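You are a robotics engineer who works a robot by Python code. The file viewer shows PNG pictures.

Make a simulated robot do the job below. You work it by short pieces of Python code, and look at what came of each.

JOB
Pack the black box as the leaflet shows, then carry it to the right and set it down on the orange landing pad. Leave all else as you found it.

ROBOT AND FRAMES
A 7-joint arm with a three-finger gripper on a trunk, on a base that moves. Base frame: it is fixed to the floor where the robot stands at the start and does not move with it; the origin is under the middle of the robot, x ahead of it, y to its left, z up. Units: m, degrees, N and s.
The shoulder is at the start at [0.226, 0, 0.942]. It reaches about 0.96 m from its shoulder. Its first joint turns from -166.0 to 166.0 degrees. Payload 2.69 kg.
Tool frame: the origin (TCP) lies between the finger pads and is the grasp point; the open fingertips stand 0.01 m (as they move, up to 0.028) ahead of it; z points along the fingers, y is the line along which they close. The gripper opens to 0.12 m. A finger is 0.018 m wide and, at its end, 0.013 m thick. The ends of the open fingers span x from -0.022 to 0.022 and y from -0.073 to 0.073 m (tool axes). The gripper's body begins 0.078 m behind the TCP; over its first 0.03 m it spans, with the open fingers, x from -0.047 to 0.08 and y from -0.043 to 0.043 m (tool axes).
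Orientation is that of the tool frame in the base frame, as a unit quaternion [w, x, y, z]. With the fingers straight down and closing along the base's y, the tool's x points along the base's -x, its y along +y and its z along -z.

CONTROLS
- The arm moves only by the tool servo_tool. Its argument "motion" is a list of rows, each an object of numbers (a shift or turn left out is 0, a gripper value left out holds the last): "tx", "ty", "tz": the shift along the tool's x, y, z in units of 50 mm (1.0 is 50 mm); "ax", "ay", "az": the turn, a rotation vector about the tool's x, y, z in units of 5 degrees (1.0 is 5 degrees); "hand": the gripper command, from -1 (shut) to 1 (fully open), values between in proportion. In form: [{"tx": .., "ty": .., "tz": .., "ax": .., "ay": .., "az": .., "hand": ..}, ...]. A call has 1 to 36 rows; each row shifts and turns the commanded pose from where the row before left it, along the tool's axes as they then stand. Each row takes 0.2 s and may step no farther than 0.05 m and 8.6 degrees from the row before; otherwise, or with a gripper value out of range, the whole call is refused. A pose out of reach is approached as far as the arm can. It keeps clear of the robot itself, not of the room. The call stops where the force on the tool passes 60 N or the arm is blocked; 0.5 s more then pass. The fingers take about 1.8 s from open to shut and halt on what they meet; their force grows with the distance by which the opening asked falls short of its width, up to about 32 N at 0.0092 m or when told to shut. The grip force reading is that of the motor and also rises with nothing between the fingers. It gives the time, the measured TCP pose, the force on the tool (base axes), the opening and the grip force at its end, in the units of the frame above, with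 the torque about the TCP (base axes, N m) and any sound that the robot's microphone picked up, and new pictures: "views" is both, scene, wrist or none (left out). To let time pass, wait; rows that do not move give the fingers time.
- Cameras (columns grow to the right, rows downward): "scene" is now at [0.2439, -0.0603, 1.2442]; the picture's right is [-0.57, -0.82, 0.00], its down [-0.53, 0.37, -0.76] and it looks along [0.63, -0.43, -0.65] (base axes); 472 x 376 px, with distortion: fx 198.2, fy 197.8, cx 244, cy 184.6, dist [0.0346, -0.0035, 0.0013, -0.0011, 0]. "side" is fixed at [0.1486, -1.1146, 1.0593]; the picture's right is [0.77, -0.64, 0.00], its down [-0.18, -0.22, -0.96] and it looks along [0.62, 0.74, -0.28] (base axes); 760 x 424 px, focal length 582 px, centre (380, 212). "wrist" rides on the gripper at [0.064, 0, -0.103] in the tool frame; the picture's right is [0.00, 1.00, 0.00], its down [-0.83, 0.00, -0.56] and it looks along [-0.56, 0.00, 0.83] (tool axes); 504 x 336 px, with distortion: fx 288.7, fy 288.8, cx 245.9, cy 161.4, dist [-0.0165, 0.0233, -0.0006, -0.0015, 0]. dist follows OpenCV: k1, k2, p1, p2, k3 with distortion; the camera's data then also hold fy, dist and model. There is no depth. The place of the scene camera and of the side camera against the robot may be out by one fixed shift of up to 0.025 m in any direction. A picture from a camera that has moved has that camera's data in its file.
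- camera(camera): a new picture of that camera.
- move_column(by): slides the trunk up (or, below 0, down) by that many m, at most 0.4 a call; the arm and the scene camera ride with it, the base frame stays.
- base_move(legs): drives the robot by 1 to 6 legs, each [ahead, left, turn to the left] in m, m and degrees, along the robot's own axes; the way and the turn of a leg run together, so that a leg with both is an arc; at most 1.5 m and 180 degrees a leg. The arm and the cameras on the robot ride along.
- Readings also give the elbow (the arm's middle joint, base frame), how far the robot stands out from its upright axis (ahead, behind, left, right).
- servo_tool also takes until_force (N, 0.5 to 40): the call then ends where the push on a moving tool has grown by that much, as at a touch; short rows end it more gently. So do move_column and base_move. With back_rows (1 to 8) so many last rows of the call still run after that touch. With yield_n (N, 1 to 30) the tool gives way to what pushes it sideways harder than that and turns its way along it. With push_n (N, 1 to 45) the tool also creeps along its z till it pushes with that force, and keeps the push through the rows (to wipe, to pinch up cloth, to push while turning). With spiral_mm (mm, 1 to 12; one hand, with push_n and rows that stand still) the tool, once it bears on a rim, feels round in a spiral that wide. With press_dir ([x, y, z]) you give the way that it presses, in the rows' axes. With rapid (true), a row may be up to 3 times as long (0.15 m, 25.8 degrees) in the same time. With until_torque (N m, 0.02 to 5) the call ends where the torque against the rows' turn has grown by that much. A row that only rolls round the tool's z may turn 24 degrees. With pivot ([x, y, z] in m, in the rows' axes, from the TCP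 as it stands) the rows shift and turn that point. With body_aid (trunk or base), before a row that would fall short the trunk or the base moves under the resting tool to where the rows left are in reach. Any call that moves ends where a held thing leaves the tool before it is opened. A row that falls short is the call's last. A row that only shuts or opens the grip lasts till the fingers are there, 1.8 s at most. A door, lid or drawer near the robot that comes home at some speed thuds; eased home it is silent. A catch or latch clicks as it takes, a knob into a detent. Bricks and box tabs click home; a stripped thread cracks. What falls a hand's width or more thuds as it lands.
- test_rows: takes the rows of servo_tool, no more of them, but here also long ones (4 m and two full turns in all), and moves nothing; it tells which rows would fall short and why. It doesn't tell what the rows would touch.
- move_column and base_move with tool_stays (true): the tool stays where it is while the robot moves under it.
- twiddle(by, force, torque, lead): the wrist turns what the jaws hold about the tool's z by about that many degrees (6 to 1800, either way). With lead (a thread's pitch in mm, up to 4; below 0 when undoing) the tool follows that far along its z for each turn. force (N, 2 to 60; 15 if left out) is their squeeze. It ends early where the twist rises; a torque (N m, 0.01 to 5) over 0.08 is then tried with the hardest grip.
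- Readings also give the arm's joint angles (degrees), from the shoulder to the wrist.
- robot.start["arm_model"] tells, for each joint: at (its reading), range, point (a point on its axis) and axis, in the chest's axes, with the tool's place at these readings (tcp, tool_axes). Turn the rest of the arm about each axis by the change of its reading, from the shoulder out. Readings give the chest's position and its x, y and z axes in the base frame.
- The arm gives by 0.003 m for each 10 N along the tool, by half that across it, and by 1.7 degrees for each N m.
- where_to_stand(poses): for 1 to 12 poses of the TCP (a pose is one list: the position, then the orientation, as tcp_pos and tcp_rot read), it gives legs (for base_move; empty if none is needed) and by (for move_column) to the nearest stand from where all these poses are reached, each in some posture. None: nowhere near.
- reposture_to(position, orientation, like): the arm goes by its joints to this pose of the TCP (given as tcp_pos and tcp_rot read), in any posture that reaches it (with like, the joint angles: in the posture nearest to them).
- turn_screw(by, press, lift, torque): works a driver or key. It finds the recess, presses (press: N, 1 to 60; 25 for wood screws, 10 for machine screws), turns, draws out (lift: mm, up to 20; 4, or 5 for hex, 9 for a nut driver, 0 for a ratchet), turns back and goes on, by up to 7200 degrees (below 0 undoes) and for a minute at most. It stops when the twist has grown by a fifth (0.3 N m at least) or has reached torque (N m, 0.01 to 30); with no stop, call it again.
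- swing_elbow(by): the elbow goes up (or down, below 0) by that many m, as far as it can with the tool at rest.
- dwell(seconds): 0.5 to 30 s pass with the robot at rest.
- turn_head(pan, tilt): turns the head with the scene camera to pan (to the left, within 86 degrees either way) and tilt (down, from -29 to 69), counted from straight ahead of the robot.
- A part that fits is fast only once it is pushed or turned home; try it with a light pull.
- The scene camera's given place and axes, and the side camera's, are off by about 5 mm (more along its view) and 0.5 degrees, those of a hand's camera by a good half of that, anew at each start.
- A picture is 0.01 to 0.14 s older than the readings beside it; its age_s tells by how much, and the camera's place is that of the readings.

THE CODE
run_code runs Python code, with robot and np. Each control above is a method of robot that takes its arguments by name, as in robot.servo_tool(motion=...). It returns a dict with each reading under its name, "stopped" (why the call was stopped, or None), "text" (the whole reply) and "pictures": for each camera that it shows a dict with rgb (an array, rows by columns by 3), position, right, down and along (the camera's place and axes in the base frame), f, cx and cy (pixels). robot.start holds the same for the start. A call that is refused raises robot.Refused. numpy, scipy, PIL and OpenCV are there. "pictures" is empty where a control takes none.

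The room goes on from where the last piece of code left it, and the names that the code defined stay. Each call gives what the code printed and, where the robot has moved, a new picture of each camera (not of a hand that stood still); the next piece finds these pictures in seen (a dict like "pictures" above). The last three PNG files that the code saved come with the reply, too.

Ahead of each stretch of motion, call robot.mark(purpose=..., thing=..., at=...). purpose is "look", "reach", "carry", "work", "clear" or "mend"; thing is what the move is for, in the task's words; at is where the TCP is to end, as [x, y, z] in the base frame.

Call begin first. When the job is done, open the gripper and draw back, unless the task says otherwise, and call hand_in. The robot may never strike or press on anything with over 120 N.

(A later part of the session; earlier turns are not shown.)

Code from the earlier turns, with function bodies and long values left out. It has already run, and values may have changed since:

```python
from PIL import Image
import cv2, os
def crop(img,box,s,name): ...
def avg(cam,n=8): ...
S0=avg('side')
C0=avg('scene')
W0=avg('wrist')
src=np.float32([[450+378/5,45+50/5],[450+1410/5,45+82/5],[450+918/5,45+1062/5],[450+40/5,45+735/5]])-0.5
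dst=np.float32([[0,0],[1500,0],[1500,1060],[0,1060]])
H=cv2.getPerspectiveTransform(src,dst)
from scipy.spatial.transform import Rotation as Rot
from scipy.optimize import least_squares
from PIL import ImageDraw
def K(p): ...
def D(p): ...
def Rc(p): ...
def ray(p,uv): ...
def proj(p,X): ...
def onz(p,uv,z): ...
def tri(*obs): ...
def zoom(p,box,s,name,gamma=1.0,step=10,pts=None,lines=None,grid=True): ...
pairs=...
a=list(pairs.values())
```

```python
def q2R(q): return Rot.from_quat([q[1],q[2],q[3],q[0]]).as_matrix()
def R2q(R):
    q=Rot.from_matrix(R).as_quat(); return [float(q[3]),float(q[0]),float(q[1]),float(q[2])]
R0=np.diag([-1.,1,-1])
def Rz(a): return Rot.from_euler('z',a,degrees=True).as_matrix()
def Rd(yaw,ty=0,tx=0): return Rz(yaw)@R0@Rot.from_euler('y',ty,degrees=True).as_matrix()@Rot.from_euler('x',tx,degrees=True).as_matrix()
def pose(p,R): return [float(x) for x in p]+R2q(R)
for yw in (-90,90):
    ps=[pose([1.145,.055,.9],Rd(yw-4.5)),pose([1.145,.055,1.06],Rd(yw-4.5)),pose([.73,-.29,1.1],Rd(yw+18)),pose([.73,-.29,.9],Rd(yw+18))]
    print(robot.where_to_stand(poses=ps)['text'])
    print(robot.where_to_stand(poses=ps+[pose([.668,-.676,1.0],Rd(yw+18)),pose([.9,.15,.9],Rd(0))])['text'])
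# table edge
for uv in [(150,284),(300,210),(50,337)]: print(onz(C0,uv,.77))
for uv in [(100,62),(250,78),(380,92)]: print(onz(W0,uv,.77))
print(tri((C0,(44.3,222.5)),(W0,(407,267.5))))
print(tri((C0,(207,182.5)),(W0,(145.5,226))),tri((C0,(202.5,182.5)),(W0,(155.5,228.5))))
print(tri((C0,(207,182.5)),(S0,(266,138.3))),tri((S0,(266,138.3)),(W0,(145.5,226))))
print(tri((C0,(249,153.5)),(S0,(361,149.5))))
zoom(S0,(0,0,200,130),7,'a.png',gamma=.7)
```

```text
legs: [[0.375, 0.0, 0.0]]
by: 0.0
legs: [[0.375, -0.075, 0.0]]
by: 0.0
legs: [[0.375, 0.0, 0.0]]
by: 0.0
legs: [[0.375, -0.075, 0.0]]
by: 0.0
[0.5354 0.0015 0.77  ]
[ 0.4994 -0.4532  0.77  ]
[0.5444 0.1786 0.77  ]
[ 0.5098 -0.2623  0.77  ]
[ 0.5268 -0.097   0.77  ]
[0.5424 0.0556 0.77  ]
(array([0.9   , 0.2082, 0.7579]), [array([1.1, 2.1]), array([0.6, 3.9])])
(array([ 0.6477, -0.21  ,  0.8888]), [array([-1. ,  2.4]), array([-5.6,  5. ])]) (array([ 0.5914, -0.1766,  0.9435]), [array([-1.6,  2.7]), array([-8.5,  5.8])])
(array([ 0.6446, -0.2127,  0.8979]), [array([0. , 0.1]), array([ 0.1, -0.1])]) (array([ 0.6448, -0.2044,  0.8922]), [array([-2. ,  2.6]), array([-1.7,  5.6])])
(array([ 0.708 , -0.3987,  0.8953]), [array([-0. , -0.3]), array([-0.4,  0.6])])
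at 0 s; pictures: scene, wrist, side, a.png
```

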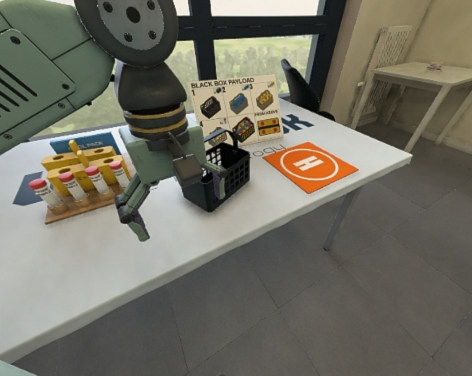

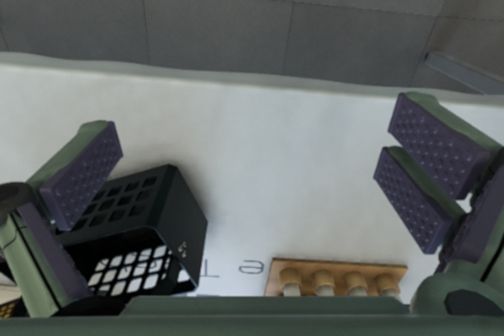

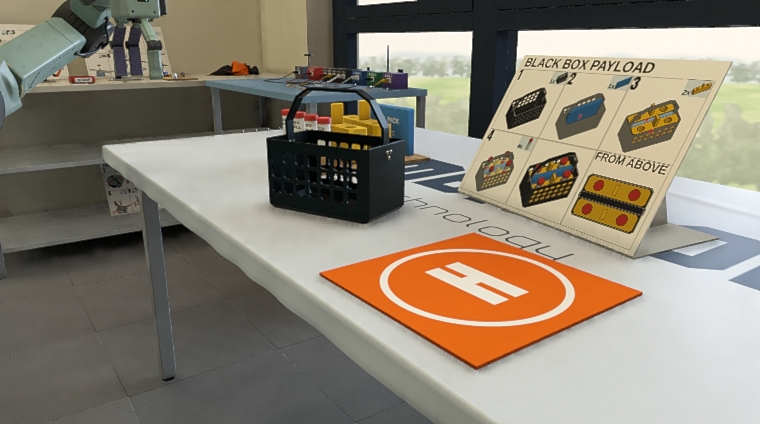

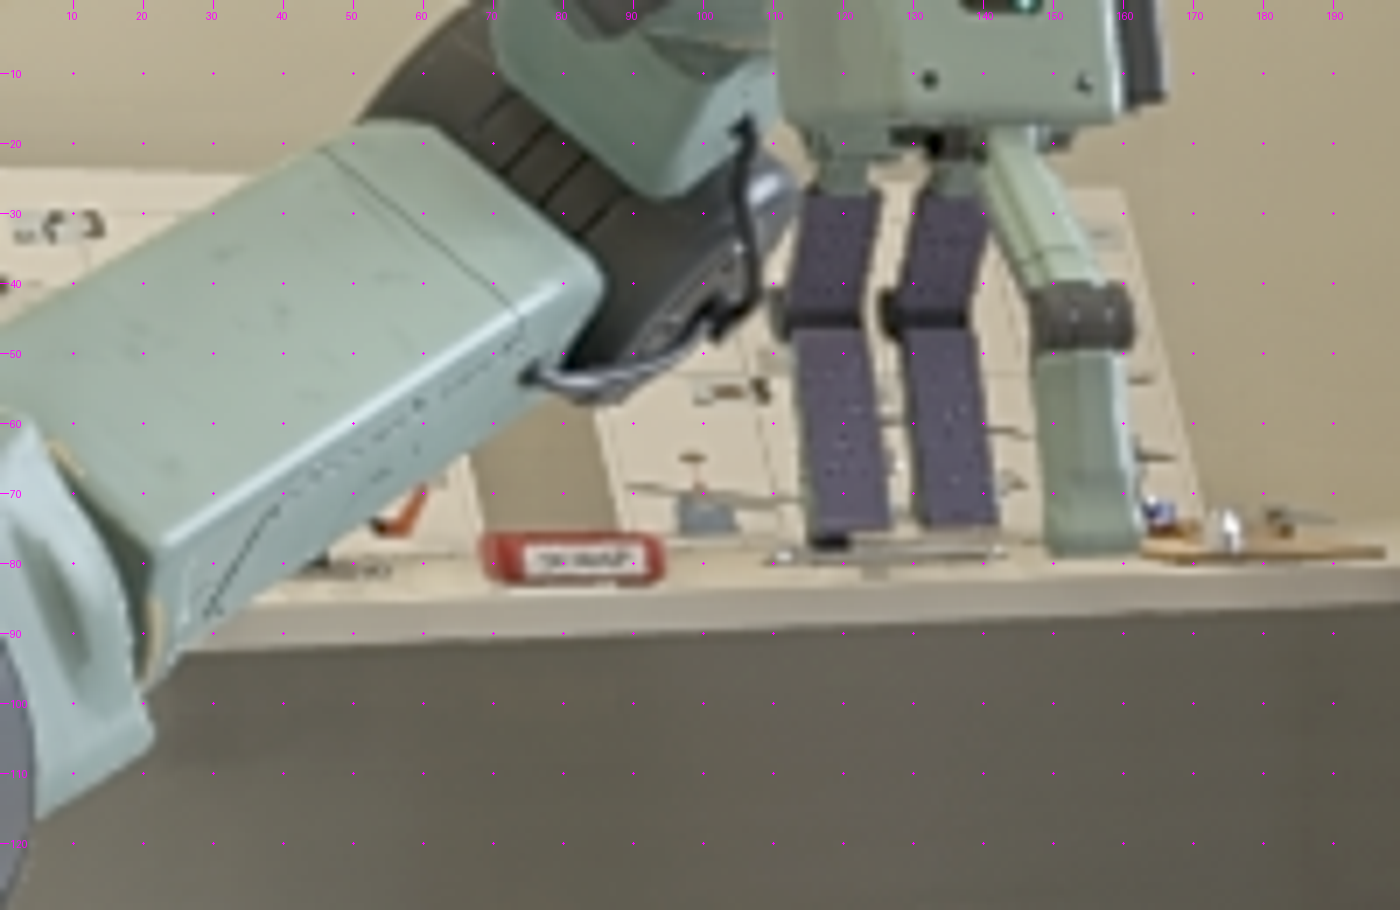

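```python
tips=[[.4854,-.1688,.9809],[.4724,-.0423,.9809],[.4984,-.0423,.9809]]
print(proj(S0,tips)); print(proj(C0,tips)); print(proj(W0,tips))
zoom(C0,(100,130,250,250),8,'a.png',gamma=.7,pts=tips)
AM=robot.start['arm_model']
at=np.array(AM['at']);PT=np.array(AM['point']);AX=np.array(AM['axis']);AX/=np.linalg.norm(AX,axis=1)[:,None];RG=np.array(AM['range'])
def fk(q,chest):
    R=np.eye(3);t=np.zeros(3);pts=[]
    for i in range(7):
        pts.append(R@PT[i]+t+chest)
        Ri=Rot.from_rotvec(AX[i]*np.radians(q[i]-at[i])).as_matrix()
        t=R@(PT[i]-Ri@PT[i])+t; R=R@Ri
    return R@np.array(AM['tcp'])+t+chest, R@np.array(AM['tool_axes']).T, np.array(pts)
def ik(p,R,chest,q0):
    def f(q):
        a,b,_=fk(q,chest)
        return np.r_[(a-p)*100,Rot.from_matrix(b.T@R).as_rotvec()*30,(q-q0)*.0005]
    s=least_squares(f,np.clip(q0,RG[:,0]+.1,RG[:,1]-.1),bounds=(RG[:,0],RG[:,1]))
    return s.x,np.linalg.norm(s.fun[:6])
for bx,by,bz in [(.25,0,.09),(.3,0,.09),(.3,-.1,.09),(.33,-.1,.09)]:
  ch=np.array([.1264+bx,by,.9407+bz]); print(bx,by,bz)
  for yw in (-90,90):
    q=at.copy()
    for p,y in [([.8,-.1,1.08],yw/2),([1.145,.055,.9],yw-4.5),([1.145,.055,1.06],yw-4.5),([.73,-.29,1.06],yw+18),([.73,-.29,.9],yw+18),([.668,-.676,1.0],yw+18)]:
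        q,e=ik(np.array(p),Rd(y),ch,q); print(yw,p,q.round(0),round(e,2))
```

```text
[[160.5389  93.068 ]
 [126.4815  88.7397]
 [141.7479  88.0055]]
[[218.6659 201.8867]
 [149.6059 240.491 ]
 [145.2826 229.0392]]
[[ 96.5599 135.4441]
 [385.9304 109.7782]
 [370.9215 160.5959]]
0.25 0 0.09
-90 [0.8, -0.1, 1.08] [-43. 105.  52. 116.  57. 115. 140.] 0.0
-90 [1.145, 0.055, 0.9] [-40. 124. 130. 108. 116.  32. 172.] 24.19
-90 [1.145, 0.055, 1.06] [-51. 124.  95. 112.  99.  64. 172.] 30.23
-90 [0.73, -0.29, 1.06] [-20. 124.  69. 111.  51.  95. 153.] 0.0
-90 [0.73, -0.29, 0.9] [-17. 115.  85. 124.  67.  80. 146.] 0.0
-90 [0.668, -0.676, 1.0] [ 68. 107.  93.  11.  83. 105. 172.] 0.67
90 [0.8, -0.1, 1.08] [-51. 114.  57. 116.  52. 106.  57.] 0.0
90 [1.145, 0.055, 0.9] [-31. 100.  89.  52.  83.  96.  73.] 0.0
90 [1.145, 0.055, 1.06] [-16. 112.  89.  20.  83. 111.  88.] 0.0
90 [0.73, -0.29, 1.06] [-20. 124.  69. 111.  51.  95. -27.] 0.0
90 [0.73, -0.29, 0.9] [-17. 115.  85. 124.  67.  80. -34.] 0.0
90 [0.668, -0.676, 1.0] [ 68. 108. 104.  11.  73. 104.  -8.] 0.67
0.3 0 0.09
-90 [0.8, -0.1, 1.08] [-44. 104.  47. 123.  51. 115. 131.] 0.0
-90 [1.145, 0.055, 0.9] [-46. 124. 120. 117. 112.  43. 172.] 23.08
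-90 [1.145, 0.055, 1.06] [-53. 124.  88. 116.  92.  72. 172.] 28.77
-90 [0.73, -0.29, 1.06] [-18. 124.  65. 116.  49.  94. 144.] 0.0
-90 [0.73, -0.29, 0.9] [-15. 115.  83. 130.  66.  79. 138.] 0.0
-90 [0.668, -0.676, 1.0] [ 67. 108.  97.  22.  77. 104. 163.] 0.0
90 [0.8, -0.1, 1.08] [-54. 116.  52. 123.  46. 103.  52.] 0.0
90 [1.145, 0.055, 0.9] [-41. 101.  89.  70.  80.  95.  65.] 0.0
90 [1.145, 0.055, 1.06] [-34. 113.  84.  53.  75. 108.  72.] 0.0
90 [0.73, -0.29, 1.06] [-18. 124.  65. 116.  49.  94. -36.] 0.0
90 [0.73, -0.29, 0.9] [-15. 115.  83. 130.  66.  79. -42.] 0.0
90 [0.668, -0.676, 1.0] [ 67. 108.  97.  22.  77. 104. -17.] 0.0
0.3 -0.1 0.09
-90 [0.8, -0.1, 1.08] [-65. 104.  45. 125.  49. 115. 149.] 0.0
-90 [1.145, 0.055, 0.9] [-46. 124. 147. 100. 136.   1. 172.] 24.74
-90 [1.145, 0.055, 1.06] [-64. 124.  96. 121. 107.  59. 172.] 31.89
-90 [0.73, -0.29, 1.06] [-41. 124.  54. 127.  42.  93. 153.] 0.0
-90 [0.73, -0.29, 0.9] [-36. 118.  76. 143.  62.  76. 146.] 0.0
-90 [0.668, -0.676, 1.0] [ 38. 115.  92.  71.  65.  96. 142.] 0.0
90 [0.8, -0.1, 1.08] [-67. 107.  46. 125.  48. 112.  62.] 0.0
90 [1.145, 0.055, 0.9] [-47.  97.  83.  65.  87.  99.  76.] 0.0
90 [1.145, 0.055, 1.06] [-39. 110.  79.  46.  82. 111.  84.] 0.0
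90 [0.73, -0.29, 1.06] [-41. 124.  54. 127.  42.  93. -27.] 0.0
90 [0.73, -0.29, 0.9] [-36. 118.  76. 143.  62.  76. -34.] 0.0
90 [0.668, -0.676, 1.0] [ 38. 115.  92.  71.  65.  96. -38.] 0.0
0.33 -0.1 0.09
-90 [0.8, -0.1, 1.08] [-66. 104.  41. 129.  45. 115. 146.] 0.0
-90 [1.145, 0.055, 0.9] [-56. 124. 129. 117. 129.  29. 172.] 24.5
-90 [1.145, 0.055, 1.06] [-66. 124.  91. 124. 102.  65. 172.] 31.29
-90 [0.73, -0.29, 1.06] [-40. 124.  50. 130.  40.  93. 148.] 0.0
-90 [0.73, -0.29, 0.9] [-35. 119.  74. 146.  60.  74. 141.] 0.0
-90 [0.668, -0.676, 1.0] [ 40. 116.  92.  73.  65.  95. 138.] 0.0
90 [0.8, -0.1, 1.08] [-70. 107.  43. 129.  44. 112.  60.] 0.0
90 [1.145, 0.055, 0.9] [-52.  97.  83.  74.  85.  99.  72.] 0.0
90 [1.145, 0.055, 1.06] [-46. 110.  77.  58.  79. 111.  78.] 0.0
90 [0.73, -0.29, 1.06] [-40. 124.  50. 130.  40.  93. -32.] 0.0
90 [0.73, -0.29, 0.9] [-35. 119.  74. 146.  60.  74. -39.] 0.0
90 [0.668, -0.676, 1.0] [ 40. 116.  92.  73.  65.  95. -42.] 0.0
at 0 s; pictures: a.png
```

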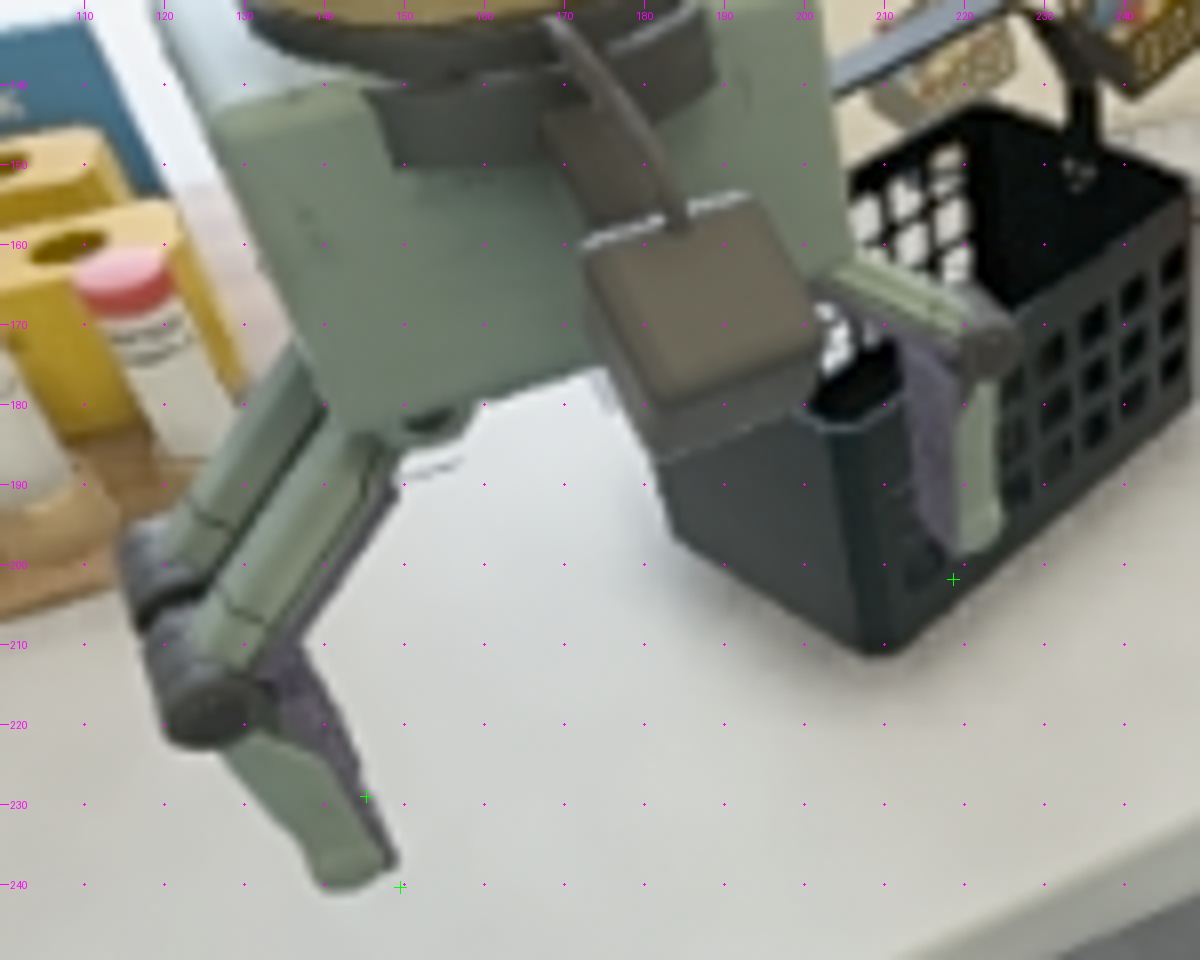

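```python
def show(r):
    global last
    last=r
    print({k:r.get(k) for k in ['stopped','time_s','tcp_pos','tcp_rot','wrist_force','torque','finger_gap','grasp_force','joint angles','chest position']})
    for l in r['text'].split('\n'):
        if not any(l.startswith(k) for k in ['time_s','tcp_','wrist_force','torque:','finger_gap','grasp_force','joint angles','chest','head pan','stands out','elbow','trunk travel']): print('  ',l)
    return r
robot.mark(purpose='reach',thing='cool pack',at=[0.685,-0.155,1.08])
show(robot.move_column(by=0.085))
show(robot.base_move(legs=[[0.19,-0.055,0]]))
W1=avg('wrist');C1=avg('scene',3);S1=avg('side',3)
zoom(W1,(0,0,504,336),3,'a.png',gamma=.6,step=20)
```

```text
{'stopped': None, 'time_s': 1.6, 'tcp_pos': [0.4876, -0.1028, 1.0749], 'tcp_rot': [0.0, 0.001, 1.0, 0.0], 'wrist_force': [0.7, 0.5, -0.4], 'torque': [-0.01, 0.03, -0.03], 'finger_gap': 0.1196, 'grasp_force': 0.1, 'joint angles': [-44.9, 106.1, 46.7, 124.2, 49.4, 112.9, 85.7], 'chest position': [0.1272, -0.0003, 1.0265]}
   robot x, y, heading: [0.0004, 0.0016, -0.0]
{'stopped': None, 'time_s': 3.5, 'tcp_pos': [0.6772, -0.1573, 1.0746], 'tcp_rot': [0.0, 0.001, 1.0, 0.0], 'wrist_force': [-0.1, 0.6, 0.5], 'torque': [0.02, 0.01, -0.01], 'finger_gap': 0.1196, 'grasp_force': 0.0, 'joint angles': [-44.9, 106.2, 46.7, 124.2, 49.4, 112.9, 85.7], 'chest position': [0.3168, -0.0546, 1.0273]}
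   robot x, y, heading: [0.1888, -0.0547, -0.0]
at 3 s; pictures: scene, wrist, side, a.png
```

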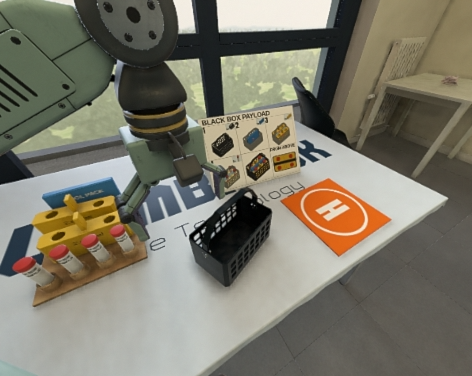

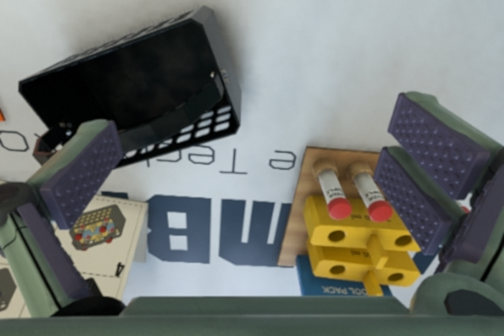

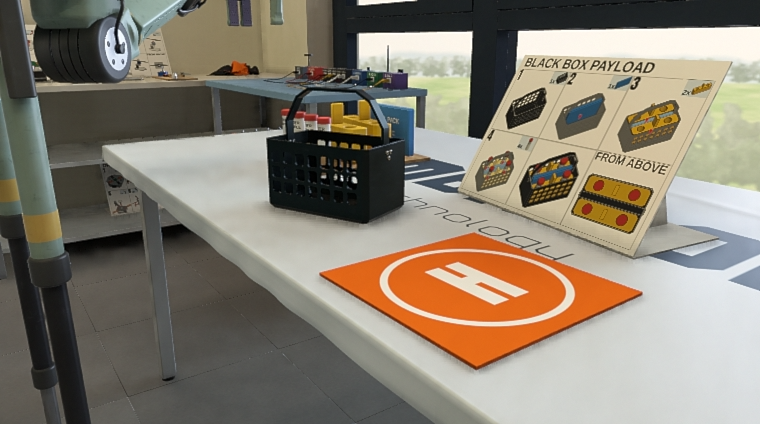

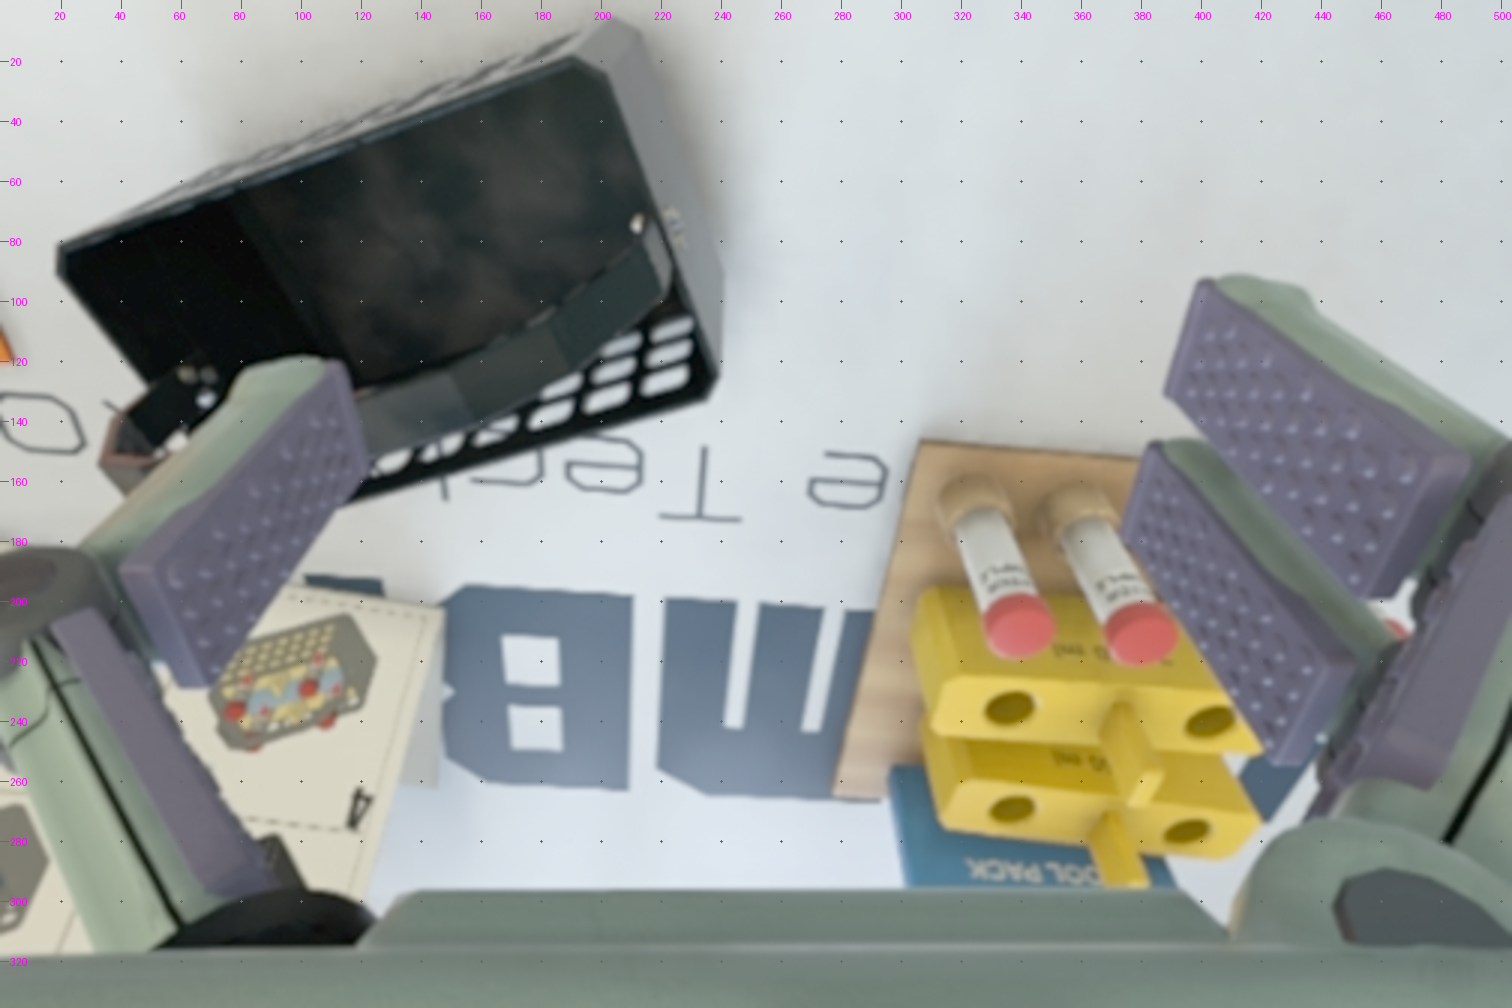

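```python
for uv in [(72,265),(58,210),(33,215)]:
    o,d=ray(S1,uv)
    print([o+d*(y-o[1])/d[1] for y in (-.2,-.13,-.055,.03)])
W1=avg('wrist',24)
zoom(W1,(150,0,260,145),8,'a.png',gamma=.5)
zoom(W1,(0,55,130,185),8,'b.png',gamma=.5)
zoom(C1,(180,178,282,295),10,'c.png',gamma=.5)
```

```text
[array([ 0.3168, -0.2   ,  0.7405]), array([ 0.3296, -0.13  ,  0.7161]), array([ 0.3434, -0.055 ,  0.69  ]), array([0.3591, 0.03  , 0.6604])]
[array([ 0.3101, -0.2   ,  0.8269]), array([ 0.3224, -0.13  ,  0.8091]), array([ 0.3357, -0.055 ,  0.79  ]), array([0.3507, 0.03  , 0.7685])]
[array([ 0.2781, -0.2   ,  0.8255]), array([ 0.2881, -0.13  ,  0.8076]), array([ 0.2987, -0.055 ,  0.7884]), array([0.3107, 0.03  , 0.7667])]
at 3 s; pictures: a.png, b.png, c.png
```

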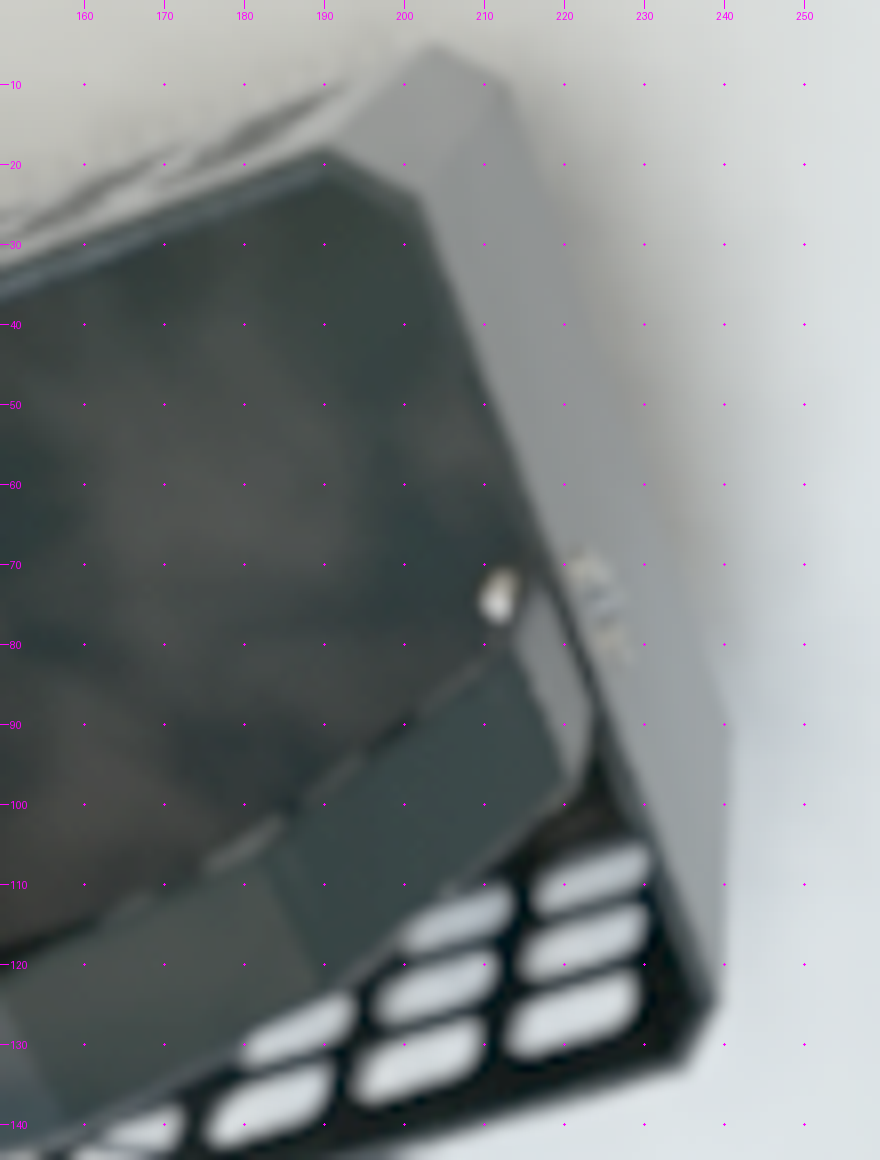

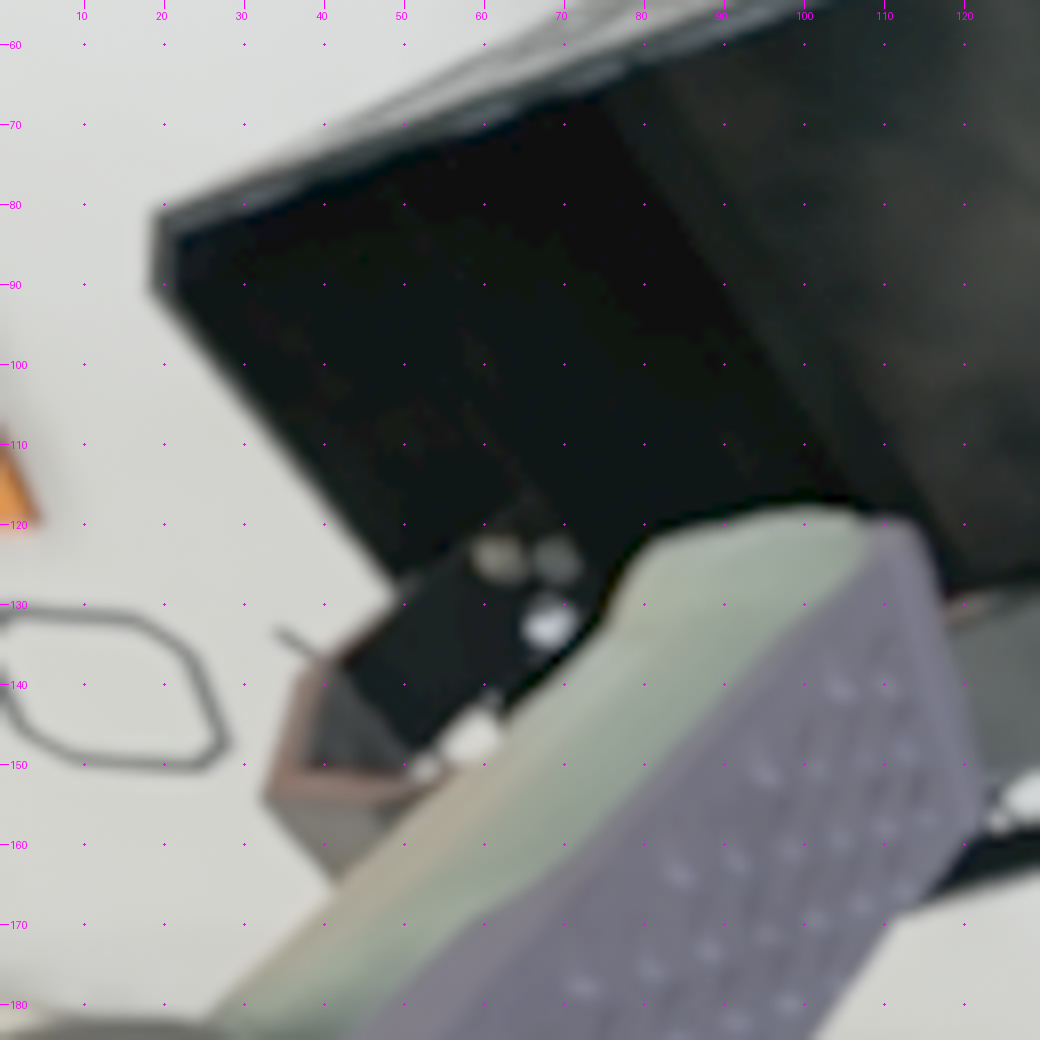

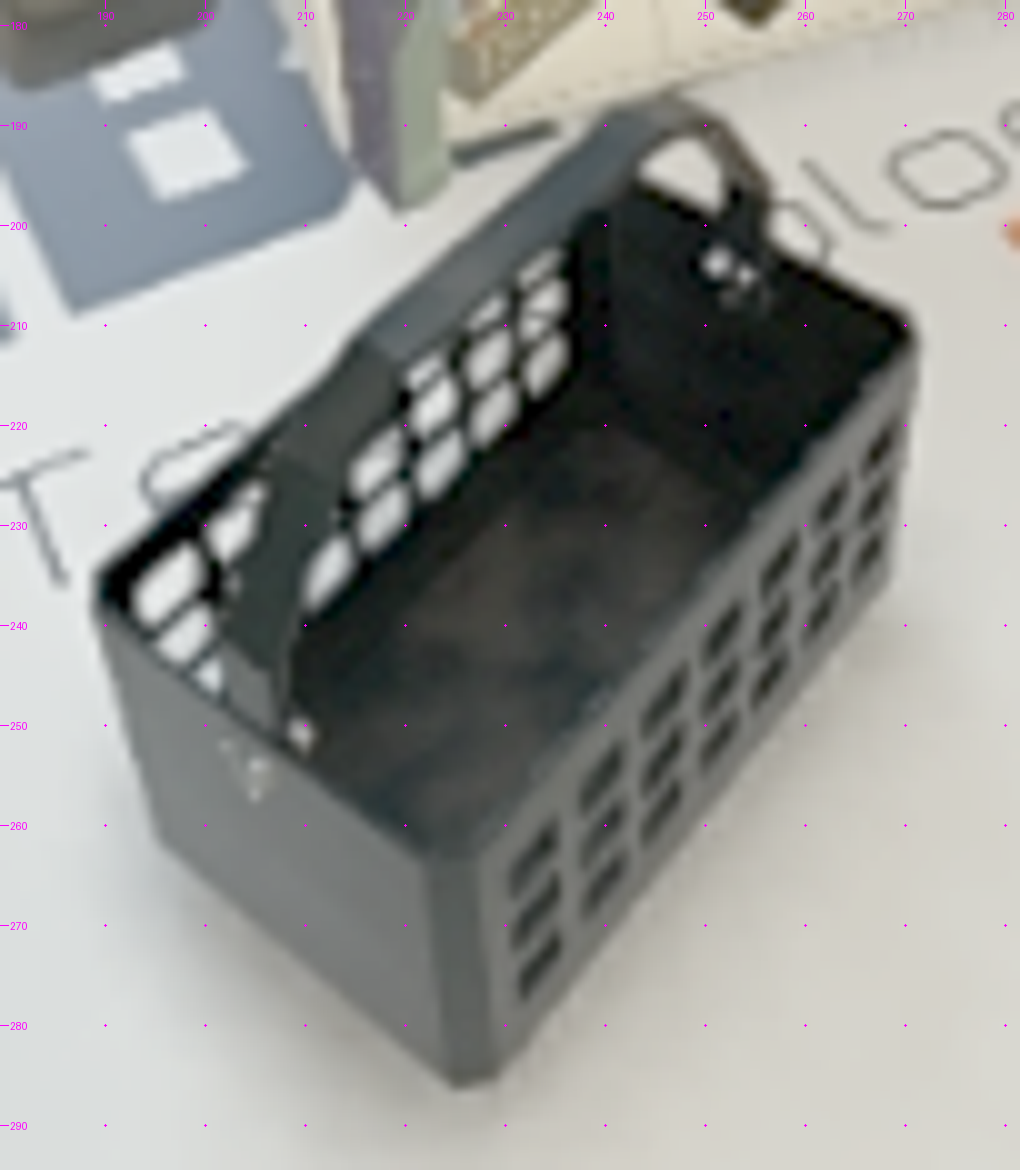

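```python
zoom(C1,(0,170,190,315),8,'a.png',gamma=.9)
zoom(W1,(205,135,435,305),6,'b.png',gamma=1.1)
zoom(C1,(175,110,400,265),6,'c.png',gamma=1.0)
```

```text
at 3 s; pictures: a.png, b.png, c.png
```

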